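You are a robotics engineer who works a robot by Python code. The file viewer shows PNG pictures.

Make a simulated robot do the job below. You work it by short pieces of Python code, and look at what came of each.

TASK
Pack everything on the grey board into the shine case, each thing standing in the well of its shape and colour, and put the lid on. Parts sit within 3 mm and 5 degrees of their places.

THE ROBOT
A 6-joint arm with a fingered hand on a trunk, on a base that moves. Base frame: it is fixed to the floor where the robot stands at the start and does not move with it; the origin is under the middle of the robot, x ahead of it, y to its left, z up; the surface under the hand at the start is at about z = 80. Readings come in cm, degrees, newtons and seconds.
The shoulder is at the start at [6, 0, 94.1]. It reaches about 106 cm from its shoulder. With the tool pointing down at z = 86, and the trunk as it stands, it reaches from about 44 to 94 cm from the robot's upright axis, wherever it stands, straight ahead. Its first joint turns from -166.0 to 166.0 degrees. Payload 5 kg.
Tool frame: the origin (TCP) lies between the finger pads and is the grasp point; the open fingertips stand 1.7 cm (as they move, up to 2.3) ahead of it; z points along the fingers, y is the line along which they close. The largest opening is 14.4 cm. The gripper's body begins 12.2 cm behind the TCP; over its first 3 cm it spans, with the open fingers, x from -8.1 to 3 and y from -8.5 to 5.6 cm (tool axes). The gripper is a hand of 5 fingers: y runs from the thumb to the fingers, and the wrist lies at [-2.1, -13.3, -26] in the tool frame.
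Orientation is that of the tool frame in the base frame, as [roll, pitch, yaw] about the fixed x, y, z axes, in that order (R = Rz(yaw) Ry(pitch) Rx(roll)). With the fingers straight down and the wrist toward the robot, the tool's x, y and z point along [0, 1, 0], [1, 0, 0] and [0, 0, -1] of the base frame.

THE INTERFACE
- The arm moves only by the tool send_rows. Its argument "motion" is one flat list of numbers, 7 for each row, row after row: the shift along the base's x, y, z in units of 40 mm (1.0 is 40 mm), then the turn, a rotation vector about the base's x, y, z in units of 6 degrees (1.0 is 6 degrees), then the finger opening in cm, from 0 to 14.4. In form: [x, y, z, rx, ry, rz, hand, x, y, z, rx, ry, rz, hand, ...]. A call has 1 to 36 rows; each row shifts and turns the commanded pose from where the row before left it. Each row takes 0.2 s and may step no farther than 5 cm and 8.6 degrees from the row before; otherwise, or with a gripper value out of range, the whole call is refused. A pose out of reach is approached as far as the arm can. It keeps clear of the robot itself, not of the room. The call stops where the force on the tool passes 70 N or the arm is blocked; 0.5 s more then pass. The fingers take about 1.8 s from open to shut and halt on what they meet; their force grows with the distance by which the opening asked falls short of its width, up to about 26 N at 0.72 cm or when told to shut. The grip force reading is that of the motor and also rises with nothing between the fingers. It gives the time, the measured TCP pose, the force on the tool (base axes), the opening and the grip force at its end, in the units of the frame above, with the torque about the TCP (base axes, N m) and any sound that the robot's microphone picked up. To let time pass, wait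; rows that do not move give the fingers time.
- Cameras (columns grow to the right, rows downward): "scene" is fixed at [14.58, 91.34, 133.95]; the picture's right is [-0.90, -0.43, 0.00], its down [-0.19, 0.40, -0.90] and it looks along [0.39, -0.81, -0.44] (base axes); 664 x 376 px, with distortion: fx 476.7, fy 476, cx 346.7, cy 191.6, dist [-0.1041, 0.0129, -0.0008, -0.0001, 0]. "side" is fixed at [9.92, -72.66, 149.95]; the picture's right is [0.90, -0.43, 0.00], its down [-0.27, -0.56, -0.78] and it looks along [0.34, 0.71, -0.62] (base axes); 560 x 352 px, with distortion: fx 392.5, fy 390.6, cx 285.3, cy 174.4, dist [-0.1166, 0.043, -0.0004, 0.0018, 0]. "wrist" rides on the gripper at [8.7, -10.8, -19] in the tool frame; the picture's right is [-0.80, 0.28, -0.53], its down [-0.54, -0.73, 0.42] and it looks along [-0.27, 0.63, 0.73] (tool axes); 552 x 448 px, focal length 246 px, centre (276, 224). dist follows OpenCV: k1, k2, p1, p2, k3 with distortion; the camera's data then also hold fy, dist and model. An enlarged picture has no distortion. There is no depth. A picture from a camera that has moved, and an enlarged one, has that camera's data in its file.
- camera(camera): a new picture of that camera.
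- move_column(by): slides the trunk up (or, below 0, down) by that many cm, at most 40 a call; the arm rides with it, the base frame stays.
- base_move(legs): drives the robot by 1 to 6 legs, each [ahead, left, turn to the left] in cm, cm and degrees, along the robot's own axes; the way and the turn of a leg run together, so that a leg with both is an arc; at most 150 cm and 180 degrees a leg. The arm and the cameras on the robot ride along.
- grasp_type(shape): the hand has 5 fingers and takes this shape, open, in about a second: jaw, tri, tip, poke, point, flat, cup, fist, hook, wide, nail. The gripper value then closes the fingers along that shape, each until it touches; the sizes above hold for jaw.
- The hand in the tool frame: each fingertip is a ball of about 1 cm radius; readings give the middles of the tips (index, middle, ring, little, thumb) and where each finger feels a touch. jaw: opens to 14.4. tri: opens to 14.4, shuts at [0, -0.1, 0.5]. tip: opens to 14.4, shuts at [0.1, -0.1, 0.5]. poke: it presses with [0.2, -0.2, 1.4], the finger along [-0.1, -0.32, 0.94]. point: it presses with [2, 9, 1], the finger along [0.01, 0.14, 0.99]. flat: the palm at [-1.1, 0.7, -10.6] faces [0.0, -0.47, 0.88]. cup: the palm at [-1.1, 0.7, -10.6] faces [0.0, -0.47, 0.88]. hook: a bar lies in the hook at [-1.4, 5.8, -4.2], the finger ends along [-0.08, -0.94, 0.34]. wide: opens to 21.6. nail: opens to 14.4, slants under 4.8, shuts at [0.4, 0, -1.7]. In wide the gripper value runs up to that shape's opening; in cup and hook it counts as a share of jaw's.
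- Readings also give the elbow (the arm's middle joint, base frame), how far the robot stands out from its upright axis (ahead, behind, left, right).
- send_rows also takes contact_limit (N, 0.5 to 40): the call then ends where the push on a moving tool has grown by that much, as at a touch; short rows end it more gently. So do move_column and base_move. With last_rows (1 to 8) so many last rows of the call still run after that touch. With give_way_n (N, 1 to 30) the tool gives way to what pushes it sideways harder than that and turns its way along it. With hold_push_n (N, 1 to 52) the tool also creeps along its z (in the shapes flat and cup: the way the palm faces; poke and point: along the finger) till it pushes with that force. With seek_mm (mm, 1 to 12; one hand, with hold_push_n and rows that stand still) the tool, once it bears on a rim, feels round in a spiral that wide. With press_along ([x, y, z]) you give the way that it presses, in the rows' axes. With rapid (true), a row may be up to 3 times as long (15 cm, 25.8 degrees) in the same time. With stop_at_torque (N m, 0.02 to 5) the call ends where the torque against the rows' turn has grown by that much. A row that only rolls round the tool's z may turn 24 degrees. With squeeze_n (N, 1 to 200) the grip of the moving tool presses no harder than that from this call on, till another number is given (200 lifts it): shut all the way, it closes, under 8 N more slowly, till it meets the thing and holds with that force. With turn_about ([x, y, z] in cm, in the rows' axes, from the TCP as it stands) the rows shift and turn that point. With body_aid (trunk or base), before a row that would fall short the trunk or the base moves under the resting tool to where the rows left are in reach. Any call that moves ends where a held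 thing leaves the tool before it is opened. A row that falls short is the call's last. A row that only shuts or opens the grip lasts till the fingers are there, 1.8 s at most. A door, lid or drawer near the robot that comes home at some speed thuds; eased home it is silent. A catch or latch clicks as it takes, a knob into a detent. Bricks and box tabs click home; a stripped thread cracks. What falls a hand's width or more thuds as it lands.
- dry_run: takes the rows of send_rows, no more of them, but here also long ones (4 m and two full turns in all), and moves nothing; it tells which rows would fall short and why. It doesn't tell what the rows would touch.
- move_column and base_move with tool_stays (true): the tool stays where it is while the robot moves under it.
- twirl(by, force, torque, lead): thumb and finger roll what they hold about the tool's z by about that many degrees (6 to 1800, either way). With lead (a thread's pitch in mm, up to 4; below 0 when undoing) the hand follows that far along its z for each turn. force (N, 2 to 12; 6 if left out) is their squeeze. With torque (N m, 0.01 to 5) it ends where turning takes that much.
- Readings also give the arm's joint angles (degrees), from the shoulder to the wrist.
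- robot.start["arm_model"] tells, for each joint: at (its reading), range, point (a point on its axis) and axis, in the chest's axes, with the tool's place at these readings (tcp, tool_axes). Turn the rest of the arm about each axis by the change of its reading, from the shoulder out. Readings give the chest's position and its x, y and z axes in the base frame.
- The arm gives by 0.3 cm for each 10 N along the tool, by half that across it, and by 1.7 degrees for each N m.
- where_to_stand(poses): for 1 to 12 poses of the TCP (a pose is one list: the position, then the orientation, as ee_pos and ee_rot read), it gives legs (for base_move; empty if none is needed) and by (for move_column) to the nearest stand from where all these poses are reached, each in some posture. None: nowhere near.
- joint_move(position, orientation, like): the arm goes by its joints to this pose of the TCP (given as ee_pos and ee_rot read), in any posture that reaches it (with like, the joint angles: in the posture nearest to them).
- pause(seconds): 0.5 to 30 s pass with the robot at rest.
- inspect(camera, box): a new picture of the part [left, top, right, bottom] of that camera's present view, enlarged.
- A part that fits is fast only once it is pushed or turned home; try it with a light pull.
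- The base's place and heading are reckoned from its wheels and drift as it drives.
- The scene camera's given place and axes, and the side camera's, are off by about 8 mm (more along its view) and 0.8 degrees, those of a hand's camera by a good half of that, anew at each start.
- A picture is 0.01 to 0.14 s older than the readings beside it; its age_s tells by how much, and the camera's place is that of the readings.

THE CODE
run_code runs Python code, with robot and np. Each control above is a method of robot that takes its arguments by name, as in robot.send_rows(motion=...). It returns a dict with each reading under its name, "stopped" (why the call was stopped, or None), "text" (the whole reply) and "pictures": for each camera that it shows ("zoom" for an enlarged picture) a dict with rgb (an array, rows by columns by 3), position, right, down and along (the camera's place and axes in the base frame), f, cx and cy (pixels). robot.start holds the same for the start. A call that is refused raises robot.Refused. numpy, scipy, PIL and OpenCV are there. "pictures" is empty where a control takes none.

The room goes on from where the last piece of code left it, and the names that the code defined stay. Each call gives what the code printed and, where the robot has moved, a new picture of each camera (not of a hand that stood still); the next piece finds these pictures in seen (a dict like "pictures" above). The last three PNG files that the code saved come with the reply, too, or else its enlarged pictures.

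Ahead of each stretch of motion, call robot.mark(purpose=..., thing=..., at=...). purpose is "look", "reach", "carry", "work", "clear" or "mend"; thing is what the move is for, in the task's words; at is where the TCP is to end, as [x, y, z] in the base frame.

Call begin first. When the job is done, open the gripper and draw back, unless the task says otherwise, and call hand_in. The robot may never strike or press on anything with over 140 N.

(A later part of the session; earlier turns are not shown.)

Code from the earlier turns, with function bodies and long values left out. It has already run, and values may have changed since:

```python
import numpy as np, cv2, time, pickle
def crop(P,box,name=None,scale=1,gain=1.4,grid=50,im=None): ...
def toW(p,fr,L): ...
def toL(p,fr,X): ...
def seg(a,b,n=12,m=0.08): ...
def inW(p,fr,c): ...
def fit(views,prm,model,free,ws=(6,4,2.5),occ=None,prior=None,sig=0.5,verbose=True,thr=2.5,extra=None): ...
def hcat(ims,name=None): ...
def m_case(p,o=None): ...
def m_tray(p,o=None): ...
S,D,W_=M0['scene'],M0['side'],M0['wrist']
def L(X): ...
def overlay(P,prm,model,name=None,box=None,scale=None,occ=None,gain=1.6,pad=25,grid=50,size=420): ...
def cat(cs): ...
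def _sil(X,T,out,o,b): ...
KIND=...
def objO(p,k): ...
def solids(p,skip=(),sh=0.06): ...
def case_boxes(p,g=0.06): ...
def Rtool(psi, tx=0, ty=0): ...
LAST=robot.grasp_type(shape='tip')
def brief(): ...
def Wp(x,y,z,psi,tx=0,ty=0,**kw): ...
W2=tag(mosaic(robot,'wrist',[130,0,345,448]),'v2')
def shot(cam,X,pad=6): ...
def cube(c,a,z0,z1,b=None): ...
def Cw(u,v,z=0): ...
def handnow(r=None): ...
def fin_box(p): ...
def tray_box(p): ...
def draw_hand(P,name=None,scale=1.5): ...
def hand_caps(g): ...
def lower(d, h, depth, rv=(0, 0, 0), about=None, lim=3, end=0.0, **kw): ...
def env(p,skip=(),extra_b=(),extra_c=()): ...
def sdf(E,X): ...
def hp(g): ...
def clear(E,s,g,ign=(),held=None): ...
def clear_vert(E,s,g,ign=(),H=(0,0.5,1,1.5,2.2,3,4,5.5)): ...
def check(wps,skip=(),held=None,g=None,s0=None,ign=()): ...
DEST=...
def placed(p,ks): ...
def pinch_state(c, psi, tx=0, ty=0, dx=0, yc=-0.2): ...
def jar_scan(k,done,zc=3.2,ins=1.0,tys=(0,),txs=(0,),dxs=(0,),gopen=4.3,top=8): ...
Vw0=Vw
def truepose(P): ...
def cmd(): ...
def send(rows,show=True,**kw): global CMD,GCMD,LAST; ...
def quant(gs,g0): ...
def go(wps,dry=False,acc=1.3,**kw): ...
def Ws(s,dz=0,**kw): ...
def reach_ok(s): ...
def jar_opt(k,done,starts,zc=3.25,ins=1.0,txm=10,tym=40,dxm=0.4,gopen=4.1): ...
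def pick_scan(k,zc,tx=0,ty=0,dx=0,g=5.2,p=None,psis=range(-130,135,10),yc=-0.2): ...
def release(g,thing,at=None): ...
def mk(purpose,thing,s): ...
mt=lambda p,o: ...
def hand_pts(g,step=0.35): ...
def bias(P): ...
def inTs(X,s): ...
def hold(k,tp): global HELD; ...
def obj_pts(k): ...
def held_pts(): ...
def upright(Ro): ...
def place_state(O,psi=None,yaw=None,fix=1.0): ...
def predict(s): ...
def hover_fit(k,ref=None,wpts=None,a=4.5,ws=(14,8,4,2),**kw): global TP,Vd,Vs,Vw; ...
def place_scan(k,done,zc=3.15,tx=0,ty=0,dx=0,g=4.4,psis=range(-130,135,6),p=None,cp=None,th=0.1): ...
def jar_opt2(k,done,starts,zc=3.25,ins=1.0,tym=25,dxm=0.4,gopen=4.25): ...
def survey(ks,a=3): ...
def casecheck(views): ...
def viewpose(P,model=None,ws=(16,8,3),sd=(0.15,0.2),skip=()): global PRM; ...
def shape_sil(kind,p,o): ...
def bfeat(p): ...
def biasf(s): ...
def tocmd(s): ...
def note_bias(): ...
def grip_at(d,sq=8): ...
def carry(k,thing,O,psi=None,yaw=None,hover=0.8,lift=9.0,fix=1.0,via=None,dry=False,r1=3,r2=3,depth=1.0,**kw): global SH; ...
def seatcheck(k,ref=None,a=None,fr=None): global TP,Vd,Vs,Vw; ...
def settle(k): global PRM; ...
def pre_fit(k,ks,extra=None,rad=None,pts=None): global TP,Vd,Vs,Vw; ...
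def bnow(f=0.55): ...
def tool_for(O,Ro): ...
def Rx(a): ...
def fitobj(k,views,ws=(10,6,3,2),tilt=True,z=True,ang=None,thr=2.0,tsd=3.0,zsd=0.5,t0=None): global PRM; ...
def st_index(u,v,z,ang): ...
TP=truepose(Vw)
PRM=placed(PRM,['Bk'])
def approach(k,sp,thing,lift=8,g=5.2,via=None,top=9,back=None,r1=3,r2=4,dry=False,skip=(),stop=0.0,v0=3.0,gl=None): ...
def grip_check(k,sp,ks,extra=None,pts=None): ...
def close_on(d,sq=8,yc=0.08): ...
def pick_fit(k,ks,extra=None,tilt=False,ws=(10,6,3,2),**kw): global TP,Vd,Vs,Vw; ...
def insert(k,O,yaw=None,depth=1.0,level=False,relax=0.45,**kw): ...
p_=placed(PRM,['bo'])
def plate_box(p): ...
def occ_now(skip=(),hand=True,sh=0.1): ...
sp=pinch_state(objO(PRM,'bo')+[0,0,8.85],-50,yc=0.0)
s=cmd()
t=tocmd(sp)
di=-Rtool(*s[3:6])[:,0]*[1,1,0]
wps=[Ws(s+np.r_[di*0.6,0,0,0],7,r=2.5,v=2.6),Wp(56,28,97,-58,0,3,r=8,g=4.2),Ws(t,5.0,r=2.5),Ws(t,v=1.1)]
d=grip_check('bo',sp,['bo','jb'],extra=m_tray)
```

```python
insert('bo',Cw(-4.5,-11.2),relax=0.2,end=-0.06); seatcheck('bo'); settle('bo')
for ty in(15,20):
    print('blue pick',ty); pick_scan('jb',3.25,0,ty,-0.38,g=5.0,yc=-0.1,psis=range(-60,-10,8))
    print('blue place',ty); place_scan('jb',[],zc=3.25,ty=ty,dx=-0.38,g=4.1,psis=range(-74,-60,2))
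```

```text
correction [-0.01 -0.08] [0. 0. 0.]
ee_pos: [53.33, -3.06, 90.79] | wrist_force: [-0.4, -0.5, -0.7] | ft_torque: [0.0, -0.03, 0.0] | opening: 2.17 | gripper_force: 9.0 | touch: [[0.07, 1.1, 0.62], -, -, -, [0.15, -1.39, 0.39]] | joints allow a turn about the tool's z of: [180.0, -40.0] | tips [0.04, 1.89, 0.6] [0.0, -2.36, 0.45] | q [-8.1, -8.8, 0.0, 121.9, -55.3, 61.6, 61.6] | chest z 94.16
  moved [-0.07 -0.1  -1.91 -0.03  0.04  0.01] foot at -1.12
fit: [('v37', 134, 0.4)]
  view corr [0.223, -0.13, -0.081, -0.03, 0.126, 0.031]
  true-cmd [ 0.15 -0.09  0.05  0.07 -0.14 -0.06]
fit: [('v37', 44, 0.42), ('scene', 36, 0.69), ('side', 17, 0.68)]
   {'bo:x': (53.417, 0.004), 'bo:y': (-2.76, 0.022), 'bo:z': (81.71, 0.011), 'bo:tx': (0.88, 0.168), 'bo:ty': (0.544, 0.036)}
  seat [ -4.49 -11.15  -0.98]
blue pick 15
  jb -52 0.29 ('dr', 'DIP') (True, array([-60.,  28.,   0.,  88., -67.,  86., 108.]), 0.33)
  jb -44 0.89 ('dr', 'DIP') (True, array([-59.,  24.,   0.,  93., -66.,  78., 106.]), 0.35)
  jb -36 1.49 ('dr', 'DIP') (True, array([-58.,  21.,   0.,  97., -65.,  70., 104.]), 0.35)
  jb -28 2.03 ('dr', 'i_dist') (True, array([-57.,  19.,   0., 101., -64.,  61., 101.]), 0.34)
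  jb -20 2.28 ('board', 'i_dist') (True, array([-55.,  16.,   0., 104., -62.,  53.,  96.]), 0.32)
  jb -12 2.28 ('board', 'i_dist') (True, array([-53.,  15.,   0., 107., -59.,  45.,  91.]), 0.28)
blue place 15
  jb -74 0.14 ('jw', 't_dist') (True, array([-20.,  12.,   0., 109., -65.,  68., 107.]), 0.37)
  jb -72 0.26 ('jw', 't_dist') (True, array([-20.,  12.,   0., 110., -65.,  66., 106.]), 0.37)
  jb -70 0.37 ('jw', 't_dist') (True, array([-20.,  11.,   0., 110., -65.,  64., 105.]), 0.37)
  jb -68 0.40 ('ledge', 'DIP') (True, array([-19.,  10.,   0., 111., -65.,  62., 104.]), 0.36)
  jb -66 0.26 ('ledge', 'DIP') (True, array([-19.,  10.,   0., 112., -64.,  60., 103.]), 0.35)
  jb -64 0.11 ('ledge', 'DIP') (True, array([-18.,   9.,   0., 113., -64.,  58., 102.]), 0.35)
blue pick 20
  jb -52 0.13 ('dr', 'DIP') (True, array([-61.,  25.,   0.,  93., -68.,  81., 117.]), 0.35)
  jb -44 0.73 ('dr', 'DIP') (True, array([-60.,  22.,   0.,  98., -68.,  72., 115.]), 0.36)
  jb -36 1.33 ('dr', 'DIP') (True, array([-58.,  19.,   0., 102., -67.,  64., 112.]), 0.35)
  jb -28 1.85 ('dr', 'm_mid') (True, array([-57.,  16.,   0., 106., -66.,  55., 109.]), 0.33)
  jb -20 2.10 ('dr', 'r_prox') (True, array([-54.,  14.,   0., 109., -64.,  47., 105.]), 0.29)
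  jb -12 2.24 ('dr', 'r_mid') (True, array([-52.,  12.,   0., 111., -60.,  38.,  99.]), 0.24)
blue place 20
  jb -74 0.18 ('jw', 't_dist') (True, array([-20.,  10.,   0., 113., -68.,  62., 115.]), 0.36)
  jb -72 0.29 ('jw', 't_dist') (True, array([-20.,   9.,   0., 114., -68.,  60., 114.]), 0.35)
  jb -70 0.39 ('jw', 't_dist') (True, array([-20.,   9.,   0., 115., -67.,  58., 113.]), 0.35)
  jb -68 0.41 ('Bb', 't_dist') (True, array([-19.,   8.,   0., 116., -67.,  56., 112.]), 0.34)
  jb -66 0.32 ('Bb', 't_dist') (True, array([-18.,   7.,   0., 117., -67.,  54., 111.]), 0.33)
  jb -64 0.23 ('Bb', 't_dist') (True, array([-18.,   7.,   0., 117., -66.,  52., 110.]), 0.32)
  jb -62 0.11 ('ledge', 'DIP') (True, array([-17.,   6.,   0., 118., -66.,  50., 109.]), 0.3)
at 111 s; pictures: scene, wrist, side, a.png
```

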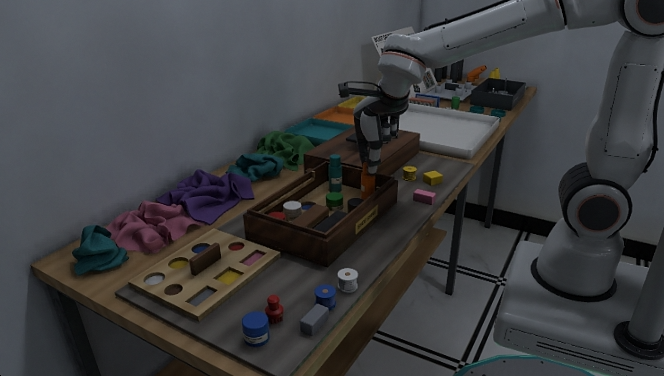

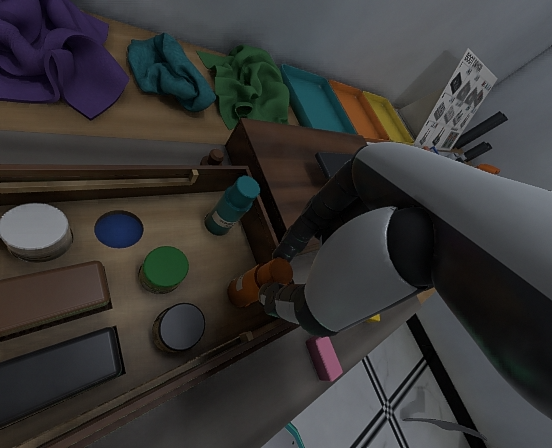

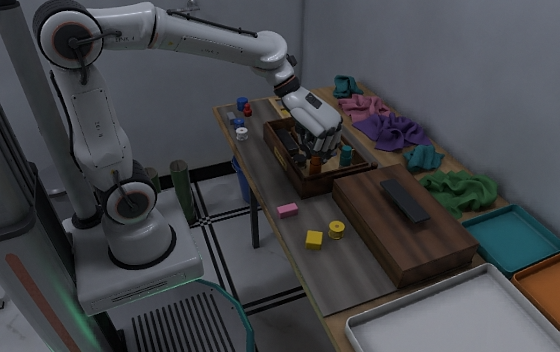

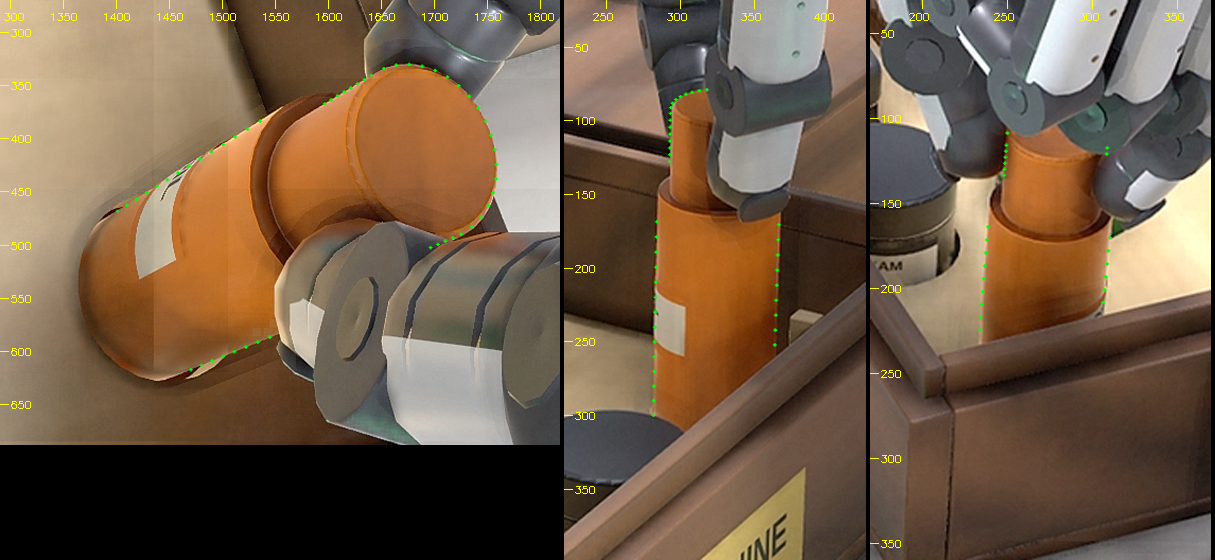

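```python
release(4.4,'orange bottle')
sp=pinch_state(objO(PRM,'jb')+[0,0,3.25],-38,0,15,-0.4,yc=-0.08)
approach('jb',sp,'blue jar',lift=5,g=5.0,top=9,r1=2,r2=4.5)
d=grip_check('jb',sp,['jb','dr','eg'],extra=m_tray)
```

```text
clear: {'bo': (0.99, 'i_dist', [53.3, -3.0, 92.0, -50.0]), 'dr': (1.47, 'DIP', [50.7, 45.6, 84.7, -38.0])} | ik err 0.0000 end q [-58.  22.   0.  96. -65.  71. 104.] min |j6| 62
ee_pos: [50.7, 45.58, 84.58] | wrist_force: [0.1, -0.2, -0.2] | ft_torque: [0.03, -0.02, -0.02] | opening: 4.98 | gripper_force: 0.0 | joints allow a turn about the tool's z of: [140.0, -300.0] | tips [0.0, 3.53, 0.57] [-0.09, -3.54, 0.42] | q [-58.4, 22.0, 0.0, 96.6, -65.3, 71.1, 104.9] | chest z 94.01
  rows 19 cmd [ 50.75  45.63  84.7  -38.     0.    15.  ] read-cmd [-0.05 -0.05 -0.12 -0.02  0.01  0.11]
fit: [('v38', 429, 0.13)]
  view corr [-0.126, -0.008, 0.065, 0.011, 0.08, 0.089]
  true-cmd [-0.22  0.07 -0.13  0.06  0.08  0.07] model [-0.19 -0.02  0.07]
  needed shift [ 0.03 -0.09  0.21] in tool [-0.05  0.08 -0.21]
at 117 s; pictures: scene, wrist, side, a.png
```

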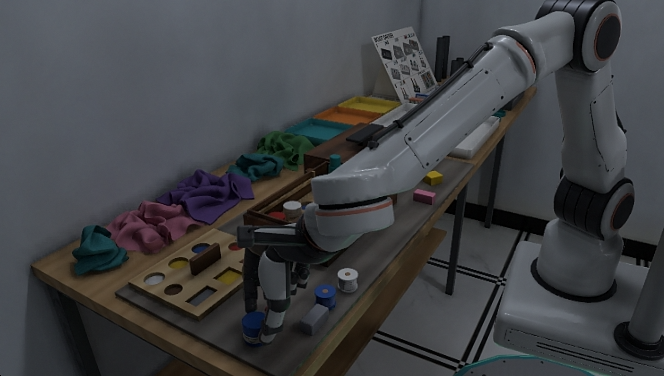

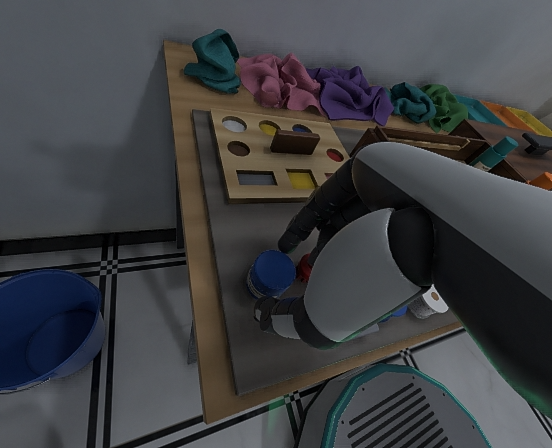

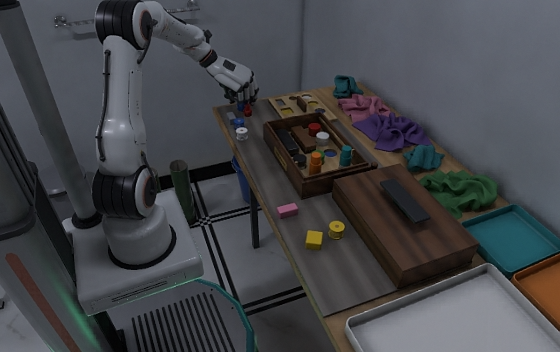

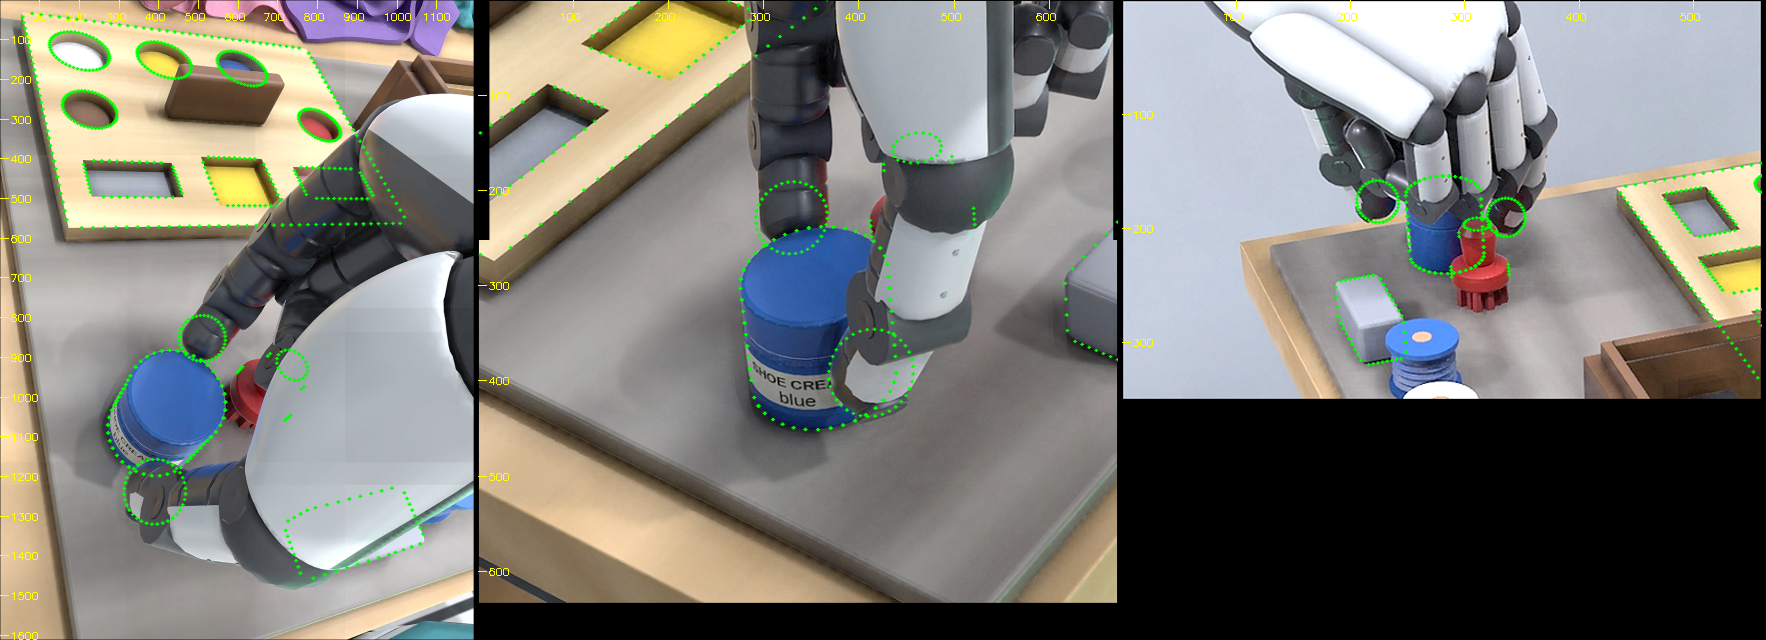

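```python
close_on(d*[1,1,0.8],yc=0.0); pick_fit('jb',[],extra=m_tray,tilt=True,tsd=1.0)
print('grip point in tool',inTs(objO(PRM,'jb')+[0,0,3.25],TP))
E=env(PRM,skip=['jb'])
for psi in(-72,-70,-68,-66): print(psi,[ (round(c[0],2),)+c[1:] for c in (clear_vert(E,place_state(Cw(5.5,-0.8,-1),psi,fix=0.5),g_) for g_ in(3.4,4.1))])
```

```text
ee_pos: [50.81, 45.37, 84.64] | wrist_force: [-0.3, -0.2, -0.2] | ft_torque: [-0.04, -0.03, 0.03] | opening: 3.45 | gripper_force: 8.3 | touch: [[0.07, 1.76, 0.67], -, -, -, [0.36, -2.13, 0.51]] | joints allow a turn about the tool's z of: [140.0, -300.0] | tips [0.01, 2.55, 0.68] [-0.05, -3.03, 0.42] | q [-58.3, 21.8, 0.0, 96.7, -65.2, 71.1, 104.6] | chest z 94.0
fit: [('v39', 383, 0.09)]
  view corr [-0.144, -0.058, 0.084, 0.068, -0.027, -0.068]
  true-cmd [-0.22  0.03 -0.1   0.08  0.1   0.06] model [-0.19 -0.    0.03]
fit: [('scene', 37, 0.56), ('side', 14, 0.84)]
   {'jb:x': (50.791, 0.004), 'jb:y': (46.105, 0.005)}
fit: [('v39', 29, 0.64), ('scene', 28, 0.5), ('side', 11, 0.63)]
   {'jb:x': (50.839, 0.008), 'jb:y': (46.118, 0.006), 'jb:tx': (-0.593, 0.179), 'jb:ty': (-1.583, 0.18)}
  moved [0.02 0.06 0.  ] yaw 0
  foot in tool [-0.37 -0.12  3.71]
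grip point in tool [ 0.47 -0.12  0.57]
-72 [(0.67, 'jw', 't_dist'), (0.46, 'jw', 't_dist')]
-70 [(0.75, 'Bb', 't_dist'), (0.57, 'jw', 't_dist')]
-68 [(0.63, 'ledge', 'DIP'), (0.51, 'ledge', 'DIP')]
-66 [(0.49, 'ledge', 'DIP'), (0.36, 'ledge', 'DIP')]
at 118 s; pictures: scene, wrist, side, b.png
```

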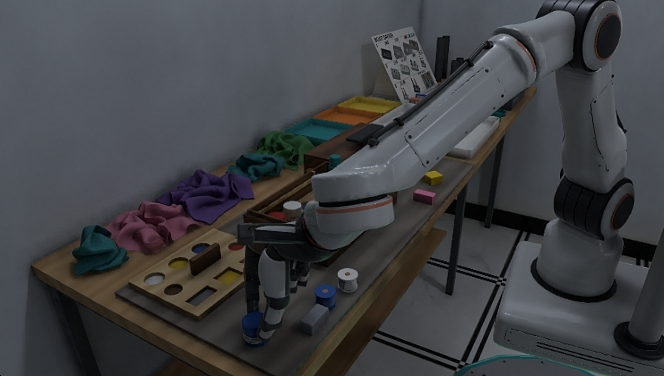

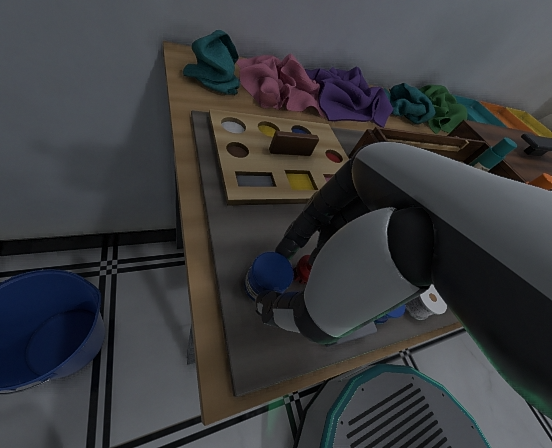

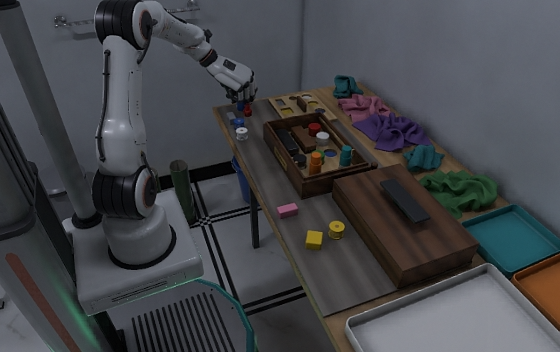

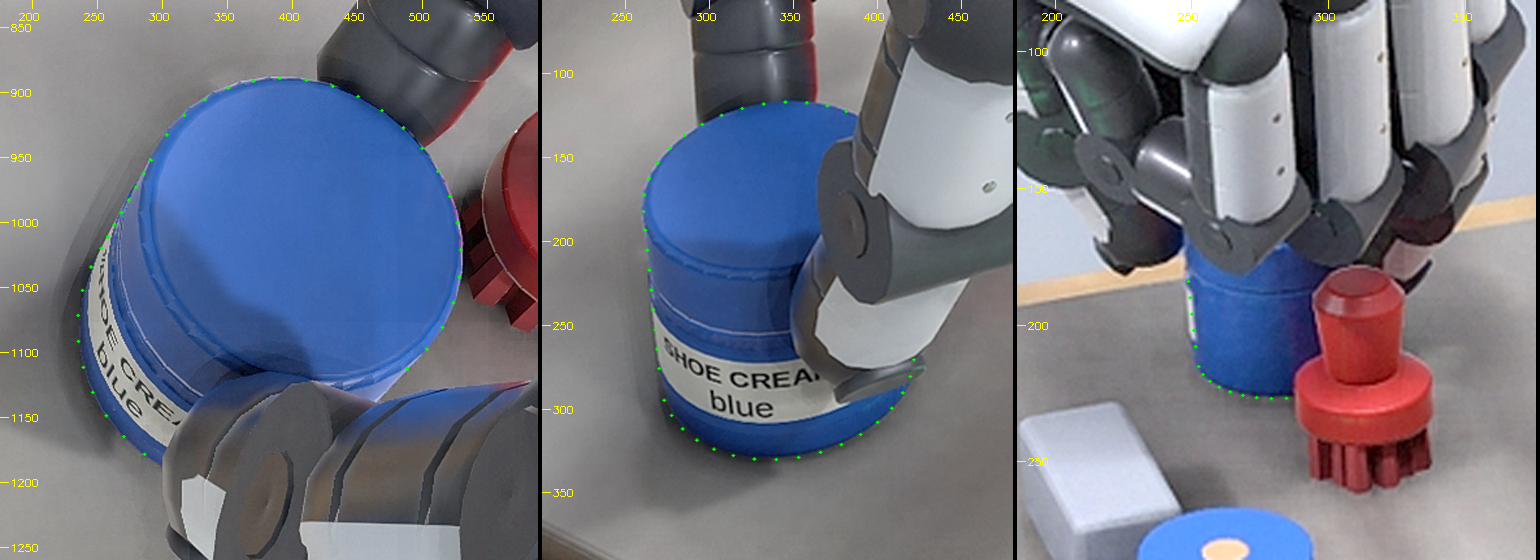

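```python
PRM.update({'lu':8.4,'lz':3.6,'lz0':2.9,'iu':9.0,'iv':14.55,'ru':9.5,'rv':15.02,'rz':5.2,'ou':10.2,'ov':15.68,'oz':4.2})
def m_walls(p,o):
    ol=toL(p,'C',o)[0]; cs=[]
    for sg in(1,-1):
        see=(ol[0]*sg<p['lu'])
        X,T=seg([sg*p['lu'],-7.5,p['lz0']],[sg*p['lu'],14.3,p['lz0']],30,0.02); cs.append((X,T*see))
        X,T=seg([sg*p['iu'],-7.5,p['lz']],[sg*p['iu'],14.3,p['lz']],30,0.02); cs.append((X,T*(ol[0]*sg<p['iu'])))
        X,T=seg([sg*p['iu'],-14,0],[sg*p['iu'],14,0],30,0.02); cs.append((X,T*see))
        X,T=seg([-8.5,sg*p['iv'],0],[8.5,sg*p['iv'],0],20,0.02); cs.append((X,T*(ol[1]*sg<p['iv'])*(sg>0)))
        # near rims hide the inside: their inner top edge is an outline; far rims' outer top edge is one
        b=0.08
        X,T=seg([sg*(p['iu']+b),-14,p['rz']-b],[sg*(p['iu']+b),14,p['rz']-b],30,0.02); cs.append((_sil(X,T,np.array([-sg,0,1.]),ol,b),T*(ol[0]*sg>p['iu']+1)))
        X,T=seg([-8.5,sg*(p['iv']+b),p['rz']-b],[8.5,sg*(p['iv']+b),p['rz']-b],20,0.02); cs.append((_sil(X,T,np.array([0,-sg,1.]),ol,b),T*(ol[1]*sg>p['iv']+1)))
        hid=(p['ru']-ol[0]*sg)/(ol[2]-p['rz'])>0.8
        X,T=seg([sg*(p['ru']-b),-14,p['rz']-b],[sg*(p['ru']-b),14,p['rz']-b],30,0.02); cs.append((_sil(X,T,np.array([sg,0,1.]),ol,b),T*hid))
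        hid=(p['rv']-ol[1]*sg)/(ol[2]-p['rz'])>0.8
        X,T=seg([-8.5,sg*(p['rv']-b),p['rz']-b],[8.5,sg*(p['rv']-b),p['rz']-b],20,0.02); cs.append((_sil(X,T,np.array([0,sg,1.]),ol,b),T*hid))
        hid=((p['ru']-ol[0]*sg)/(ol[2]-p['rz'])<0.6)&(ol[0]*sg<p['ou']-0.5)
        X,T=seg([sg*(p['ou']-b),-15,p['oz']-b],[sg*(p['ou']-b),15,p['oz']-b],30,0.02); cs.append((_sil(X,T,np.array([sg,0,1.]),ol,b),T*hid))
        hid=((p['rv']-ol[1]*sg)/(ol[2]-p['rz'])<0.6)&(ol[1]*sg<p['ov']-0.5)
        X,T=seg([-9.5,sg*(p['ov']-b),p['oz']-b],[9.5,sg*(p['ov']-b),p['oz']-b],20,0.02); cs.append((_sil(X,T,np.array([0,sg,1.]),ol,b),T*hid))
    return inW(p,'C',cat(cs))
_cb=case_boxes
def occw(p):
    B=[(o_,a_,np.array(lo)+0.13,np.array(hi)-0.13) for o_,a_,lo,hi in case_boxes(p,0)]; return B,[]
fr=['lu','lz','lz0','iu','iv','ru','rv','rz','ou','ov']
PRM=fit([S,D,W_,W2,Vw0],PRM,m_walls,fr,ws=(6,4,2.5),occ=occw); print({k:(round(PRM[k],3),round(float(PRM['_sd'][k]),3)) for k in fr})
overlay(W_,PRM,m_walls,'c.png',size=1100,occ=occw); hcat([overlay(S,PRM,m_walls,size=900,occ=occw),overlay(D,PRM,m_walls,size=800,occ=occw)],'b.png');
```

```text
fit: [('scene', 168, 0.16), ('side', 192, 0.12), ('v0', 149, 0.18), ('v2', 185, 0.18), ('v5', 82, 0.11)]
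{'lu': (8.503, 0.007), 'lz': (3.569, 0.002), 'lz0': (2.819, 0.006), 'iu': (9.003, 0.001), 'iv': (14.501, 0.002), 'ru': (9.538, 0.005), 'rv': (15.043, 0.008), 'rz': (5.192, 0.003), 'ou': (10.2, 50.0), 'ov': (15.689, 0.004)}
at 118 s; pictures: c.png, b.png
```

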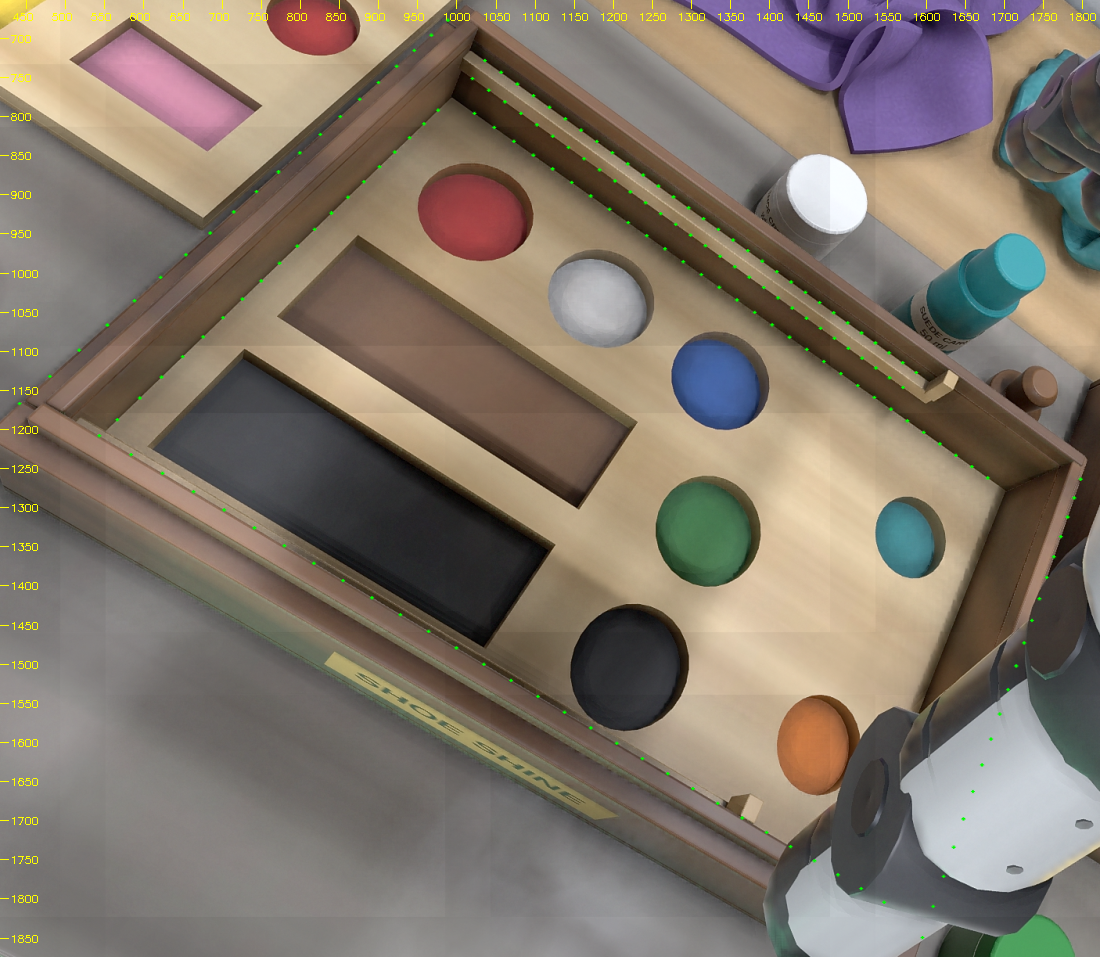

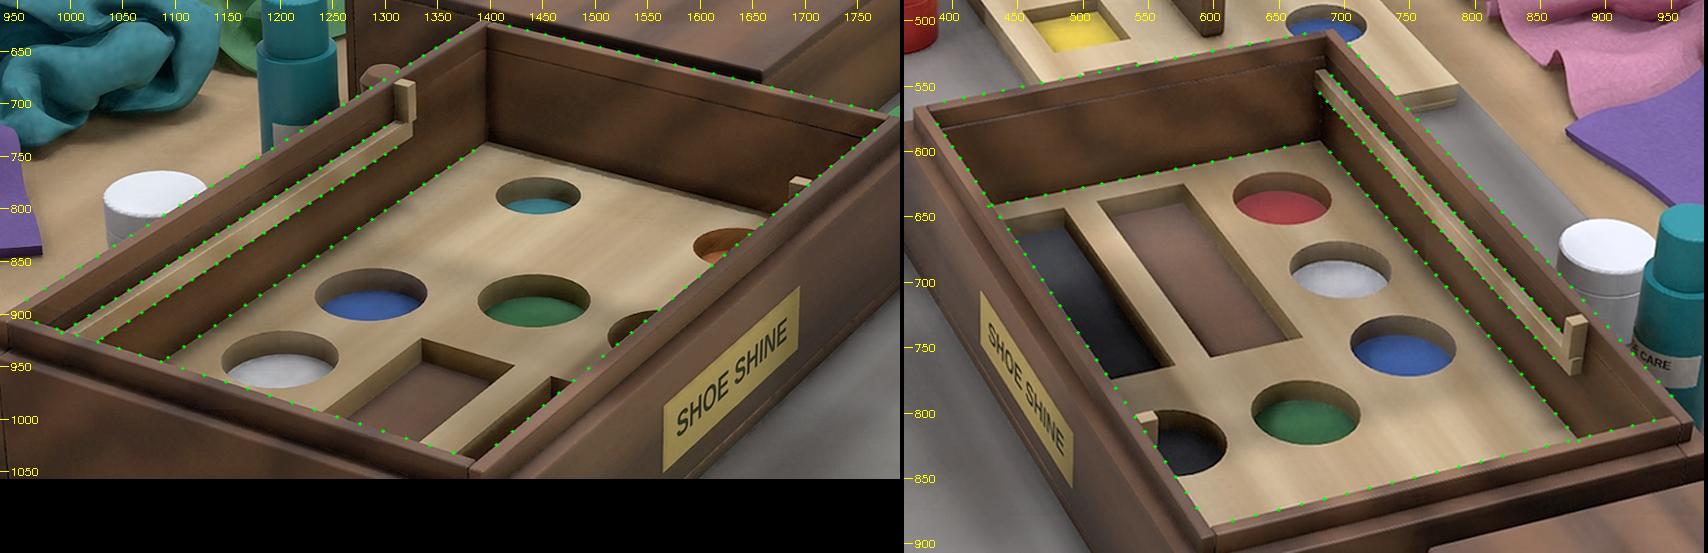

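```python
def m_ref(p,o): return cat([m_case(p),m_walls(p,np.array([60,8,120.]) if o is None else o)])
def viewpose(P,model=None,ws=(16,8,3),sd=(0.15,0.2),skip=()):
    global PRM
    v=P['vid']; fr=[v+'_%d'%i for i in range(6)]
    for k in fr: PRM[k]=0.
    h=handnow()
    def oc(p):
        B,C=solids(p,skip=skip,sh=-0.12); B2,C2=solids(p,skip=[k for k in KIND if k not in skip],sh=0.15)
        return B+B2+occw(p)[0]+[fin_box(p),tray_box(p)],C+C2,h
    PRM=fit([P],PRM,model or m_case,fr,ws=ws,occ=oc,prior={k:(0,sd[i//3]) for i,k in enumerate(fr)})
    print('  view corr',[round(PRM[k],3) for k in fr])
carry('jb','blue jar',Cw(5.5,-0.8),psi=-69.5,fix=0.4,lift=9.5,r1=4,r2=2.5)
hover_fit('jb',m_ref); note_bias()
```

```text
clear: {'dr': (1.15, 'DIP', [50.8, 45.4, 84.6, -37.9]), 'wall': (1.59, 'held', [63.6, 6.4, 91.4, -69.6]), 'ledge': (0.99, 'held', [63.6, 6.4, 89.4, -69.6])} | ik err 0.0000 end q [-19.   9.   0. 109. -63.  65. 101.] min |j6| 65
ee_pos: [63.52, 6.52, 87.04] | wrist_force: [-0.3, -0.3, -0.6] | ft_torque: [0.02, 0.0, 0.01] | opening: 3.21 | gripper_force: 7.8 | touch: [[0.1, 1.74, 0.59], -, -, -, [0.38, -2.15, 0.52]] | joints allow a turn about the tool's z of: [150.0, -60.0] | tips [0.01, 2.55, 0.68] [-0.05, -3.03, 0.42] | q [-19.1, 9.4, 0.0, 109.5, -63.1, 64.7, 100.8] | chest z 94.1
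  rows 18 cmd [ 63.61   6.45  87.15 -69.6    0.75  14.85] read-cmd [-0.09  0.07 -0.11  0.05 -0.   -0.1 ]
fit: [('v40', 194, 0.53)]
  view corr [0.099, 0.082, 0.163, 0.193, 0.159, 0.139]
  true [ 63.75   6.61  87.15 -69.44   0.99  14.67] true-cmd [ 0.14  0.17  0.01  0.16  0.23 -0.18]
fit: [('v40', 39, 0.51), ('scene', 30, 0.47), ('side', 19, 0.51)]
   {'jb:x': (64.169, 0.006), 'jb:y': (6.977, 0.006), 'jb:z': (83.418, 0.006), 'jb:tx': (0.142, 0.172), 'jb:ty': (1.605, 0.123)}
  vs predicted [-0.06 -0.01 -0.05] case frame [ 5.49 -0.63  0.72]
at 122 s; pictures: scene, wrist, side, a.png
```

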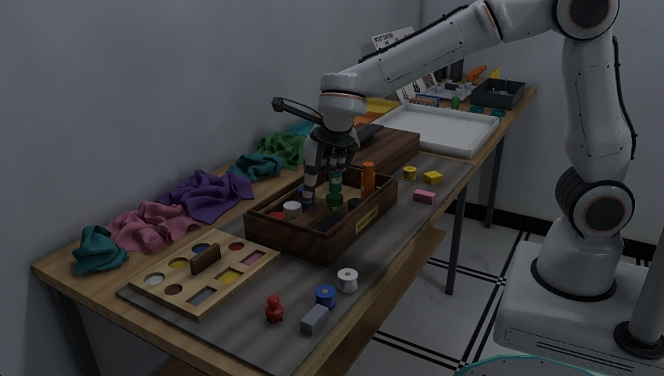

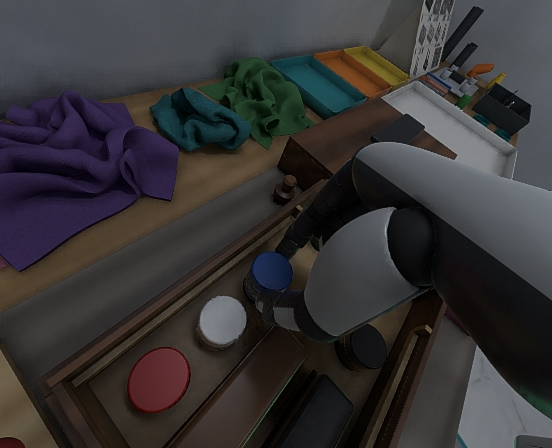

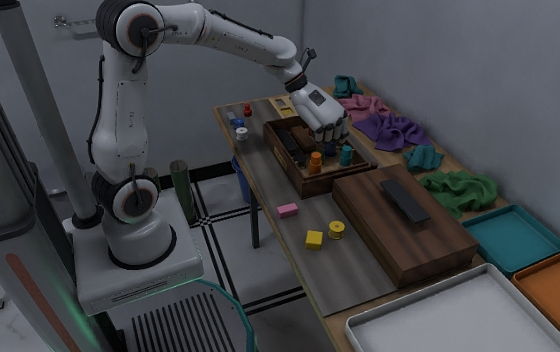

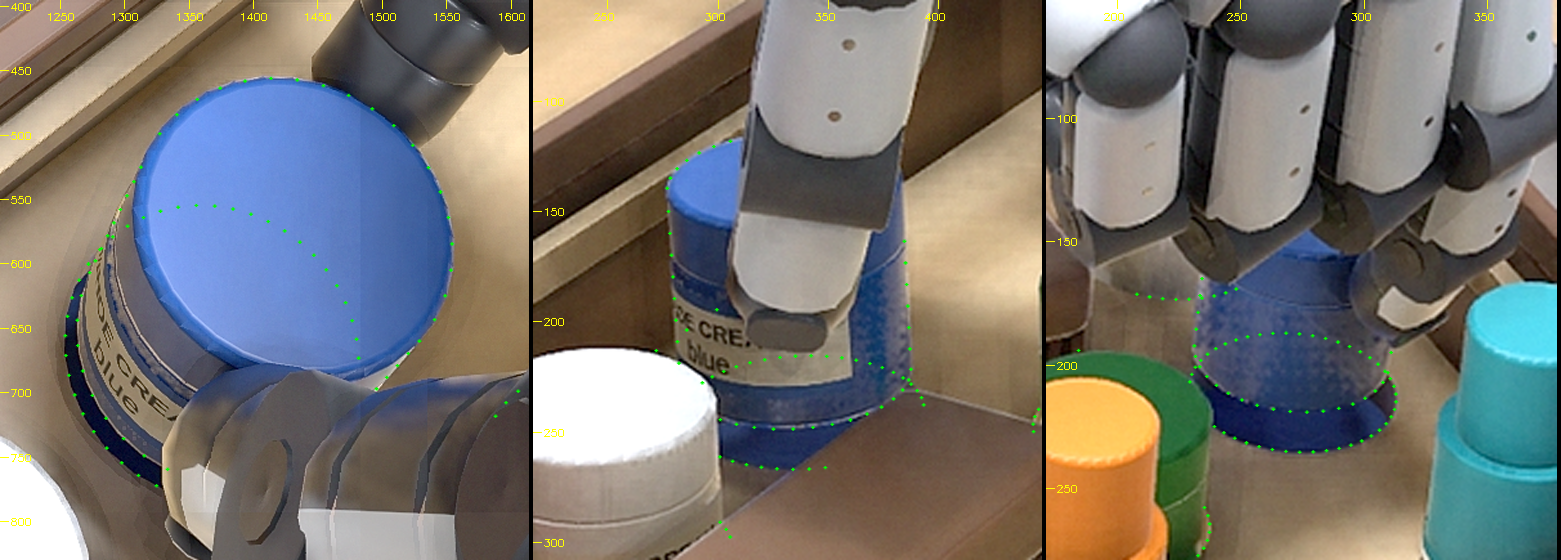

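```python
insert('jb',Cw(5.49,-0.8),relax=0.2,end=-0.06); seatcheck('jb',m_ref); settle('jb')
```

```text
correction [ 0.   -0.14] [0. 0. 0.]
ee_pos: [63.51, 6.36, 85.49] | wrist_force: [0.1, -0.4, -1.0] | ft_torque: [-0.04, -0.01, -0.02] | opening: 3.35 | gripper_force: 8.0 | touch: [[-0.02, 1.8, 0.58], -, -, -, [0.24, -2.1, 0.5]] | joints allow a turn about the tool's z of: [150.0, -60.0] | tips [0.01, 2.55, 0.68] [-0.12, -2.85, 0.37] | q [-18.9, 10.5, 0.0, 110.7, -63.6, 62.7, 103.3] | chest z 94.1
  moved [-0.01 -0.16 -1.55  0.11  0.14 -0.07] foot at -0.83
fit: [('v41', 194, 0.63)]
  view corr [0.107, 0.034, 0.073, 0.103, 0.084, -0.001]
  true-cmd [ 0.16  0.13  0.09  0.14  0.26 -0.21]
fit: [('v41', 27, 0.27), ('scene', 13, 0.45), ('side', 2, 0.16)]
   {'jb:x': (64.084, 0.014), 'jb:y': (6.919, 0.026), 'jb:z': (81.81, 0.014), 'jb:tx': (2.769, 0.589), 'jb:ty': (2.147, 0.263)}
  seat [ 5.41 -0.69 -0.88]
at 124 s; pictures: scene, wrist, side, a.png
```

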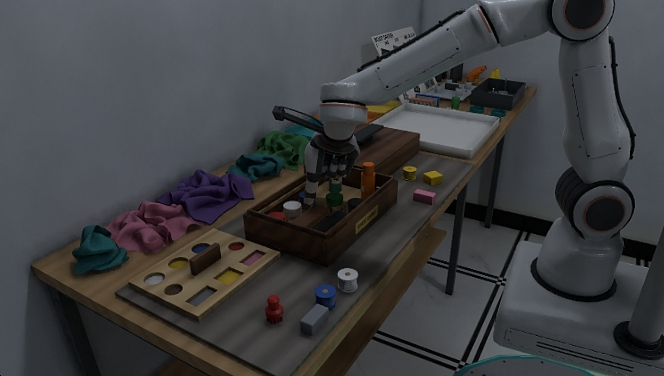

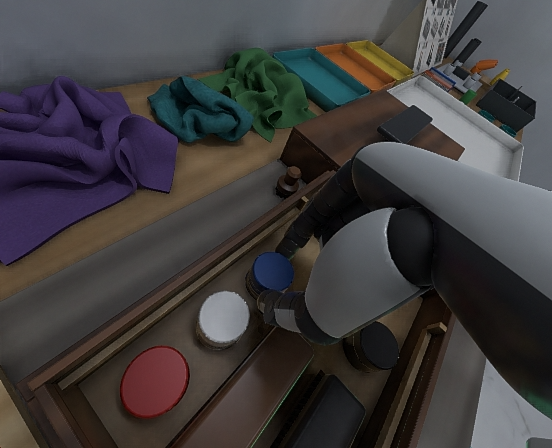

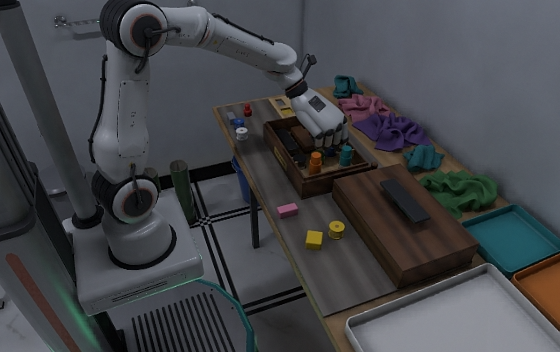

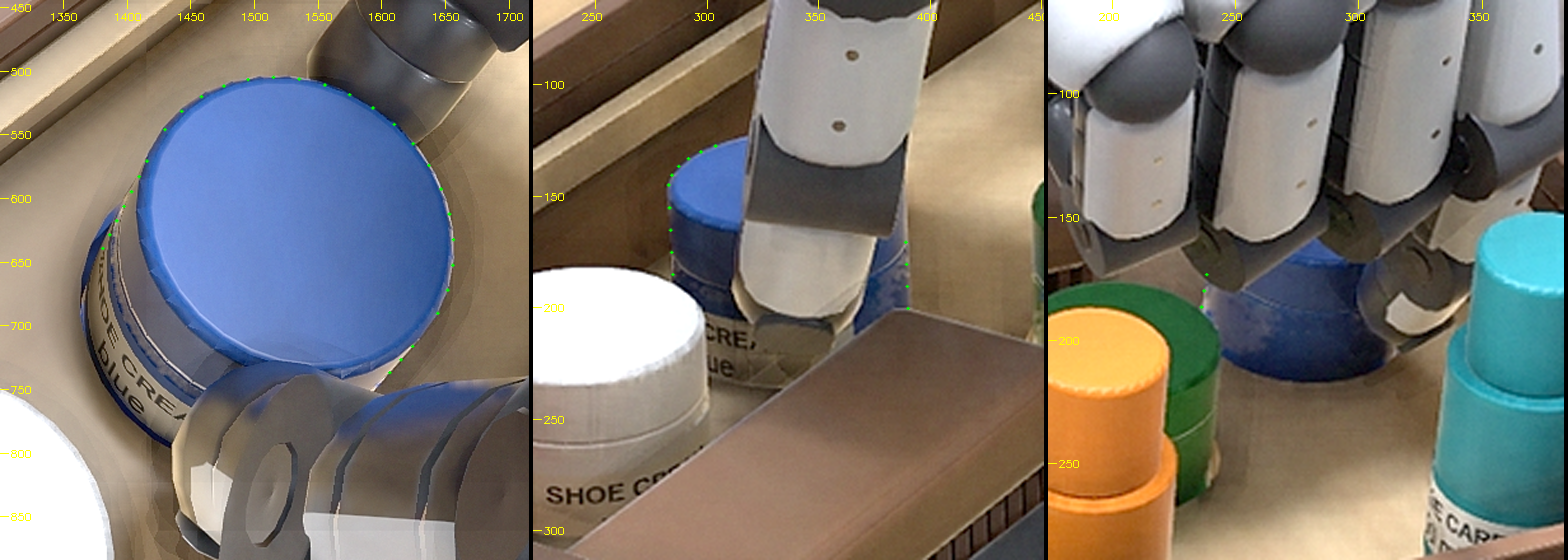

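```python
release(4.1,'blue jar'); brief()
def Tw(u,v,z=0): return toW(PRM,'T',[u,v,z])[0]
sp=pinch_state(Tw(0,0,2.3),PRM['Ta'],yc=-0.1); print(reach_ok(sp))
s=cmd(); t=tocmd(sp); di=-Rtool(*s[3:6])[:,0]*[1,1,0]
wps=[Ws(s+np.r_[di*0.6,0,0,0],7.5,r=2.5,v=2.6),Ws(t,9.5,r=4.5,g=3.2),Ws(t,2.5,v=3,r=1),Ws(t,v=1.1)]
check(wps,ign=['jb'])
mk('reach','tray',sp); go(wps)
X=cube(Cw(0,0),15,81,91); Vs,Vd=shot('scene',X),shot('side',X); casecheck([Vs,Vd])
keep=dict(PRM)
for k in DEST:
    fitobj(k,[Vs,Vd],tilt=False,ws=(6,3,2),zsd=0.3); l=L(objO(PRM,k)); print('  ==',k,(l-[*DEST[k],-1]).round(2), round(PRM[k+':a']-PRM['Ca'],1) if KIND[k]=='brush' else '')
crop(Vd,[0,0,Vd['rgb'].shape[1],Vd['rgb'].shape[0]],'b.png',1.3,1.8,0); crop(Vs,[0,0,Vs['rgb'].shape[1],Vs['rgb'].shape[0]],'c.png',1,1.8,0);
```

```text
ee_pos: [63.51, 6.33, 85.45] | wrist_force: [0.0, 0.8, 0.1] | mean force: [-0.43, 0.01, 0.38] | ft_torque: [0.02, -0.01, 0.0] | opening: 4.07 | gripper_force: 0.1 | touch: [-, -, -, -, [0.15, -2.2, 0.58]] | joints allow a turn about the tool's z of: [150.0, -60.0] | tips [-0.04, 3.0, 0.68] [-0.13, -3.24, 0.47] | q [-18.8, 10.5, 0.0, 110.8, -63.6, 62.6, 103.3] | chest z 94.1
(True, array([-35.,  30.,   0.,  82., -47.,  50.,  46.]), 0.29)
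  clear: {'Bb': (0.49, 't_dist', [63.5, 6.3, 85.4, -69.4]), 'ledge': (1.63, 'i_dist', [63.4, 6.3, 87.9, -69.5]), 'wall': (2.07, 'i_dist', [63.3, 6.2, 88.7, -69.5]), 'fin': (1.01, 't_dist', [69.5, 35.6, 85.9, -4.4])} | ik err 0.0000 end q [-35.  30.   0.  82. -47.  50.  46.] min |j6| 50
ee_pos: [69.5, 35.63, 84.83] | wrist_force: [-0.4, -0.6, 1.3] | ft_torque: [-0.03, -0.05, -0.01] | opening: 3.23 | gripper_force: 0.0 | joints allow a turn about the tool's z of: [60.0, -110.0] | tips [0.03, 2.64, 0.55] [0.0, -2.73, 0.36] | q [-34.5, 30.0, 0.0, 82.0, -46.7, 49.7, 45.7] | chest z 94.21
  rows 17 cmd [69.54 35.64 84.99 -4.38 -0.   -0.  ] read-cmd [-0.04 -0.01 -0.16  0.06  0.14  0.1 ]
fit: [('scene', 7, 0.1), ('side', 38, 0.1)]
case shift [-0.012, -0.017, 0.065]
fit: [('scene', 16, 0.19), ('side', 26, 0.2)]
   {'jr:x': (65.051, 0.008), 'jr:y': (18.412, 0.008), 'jr:z': (81.701, 0.006)}
  == jr [-0.    0.04  0.01] 
fit: [('scene', 24, 0.26), ('side', 28, 0.17)]
   {'jw:x': (64.667, 0.006), 'jw:y': (12.582, 0.008), 'jw:z': (81.695, 0.006)}
  == jw [ 0.06 -0.    0.  ] 
fit: [('scene', 24, 0.39), ('side', 25, 0.39)]
   {'jb:x': (64.209, 0.006), 'jb:y': (6.82, 0.008), 'jb:z': (81.688, 0.007)}
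  == jb [ 0.04  0.02 -0.01] 
fit: [('scene', 27, 0.56), ('side', 26, 0.3)]
   {'jg:x': (58.445, 0.006), 'jg:y': (4.526, 0.008), 'jg:z': (81.684, 0.007)}
  == jg [-0.03 -0.01 -0.01] 
fit: [('scene', 16, 0.23), ('side', 20, 0.14)]
   {'jk:x': (52.831, 0.007), 'jk:y': (4.972, 0.009), 'jk:z': (81.685, 0.006)}
  == jk [-0.07  0.01 -0.01] 
fit: [('scene', 54, 0.63), ('side', 44, 0.4)]
   {'bt:x': (62.37, 0.004), 'bt:y': (-3.58, 0.006), 'bt:z': (81.703, 0.007)}
  == bt [-0.   -0.09  0.01] 
fit: [('scene', 50, 0.27), ('side', 46, 0.21)]
   {'bo:x': (53.447, 0.003), 'bo:y': (-2.827, 0.006), 'bo:z': (81.702, 0.005)}
  == bo [ 0.04 -0.02  0.01] 
fit: [('scene', 36, 0.32), ('side', 61, 0.25)]
   {'Bb:x': (59.346, 0.007), 'Bb:y': (15.236, 0.01), 'Bb:z': (81.681, 0.006), 'Bb:a': (-3.657, 0.08)}
  == Bb [ 0.05  0.04 -0.01] 0.7
fit: [('scene', 22, 0.28), ('side', 31, 0.52)]
   {'Bk:x': (53.926, 0.008), 'Bk:y': (15.758, 0.013), 'Bk:z': (81.665, 0.008), 'Bk:a': (-5.102, 0.106)}
  == Bk [ 0.11  0.15 -0.03] -0.7
at 130 s; pictures: scene, wrist, side, b.png, c.png
```

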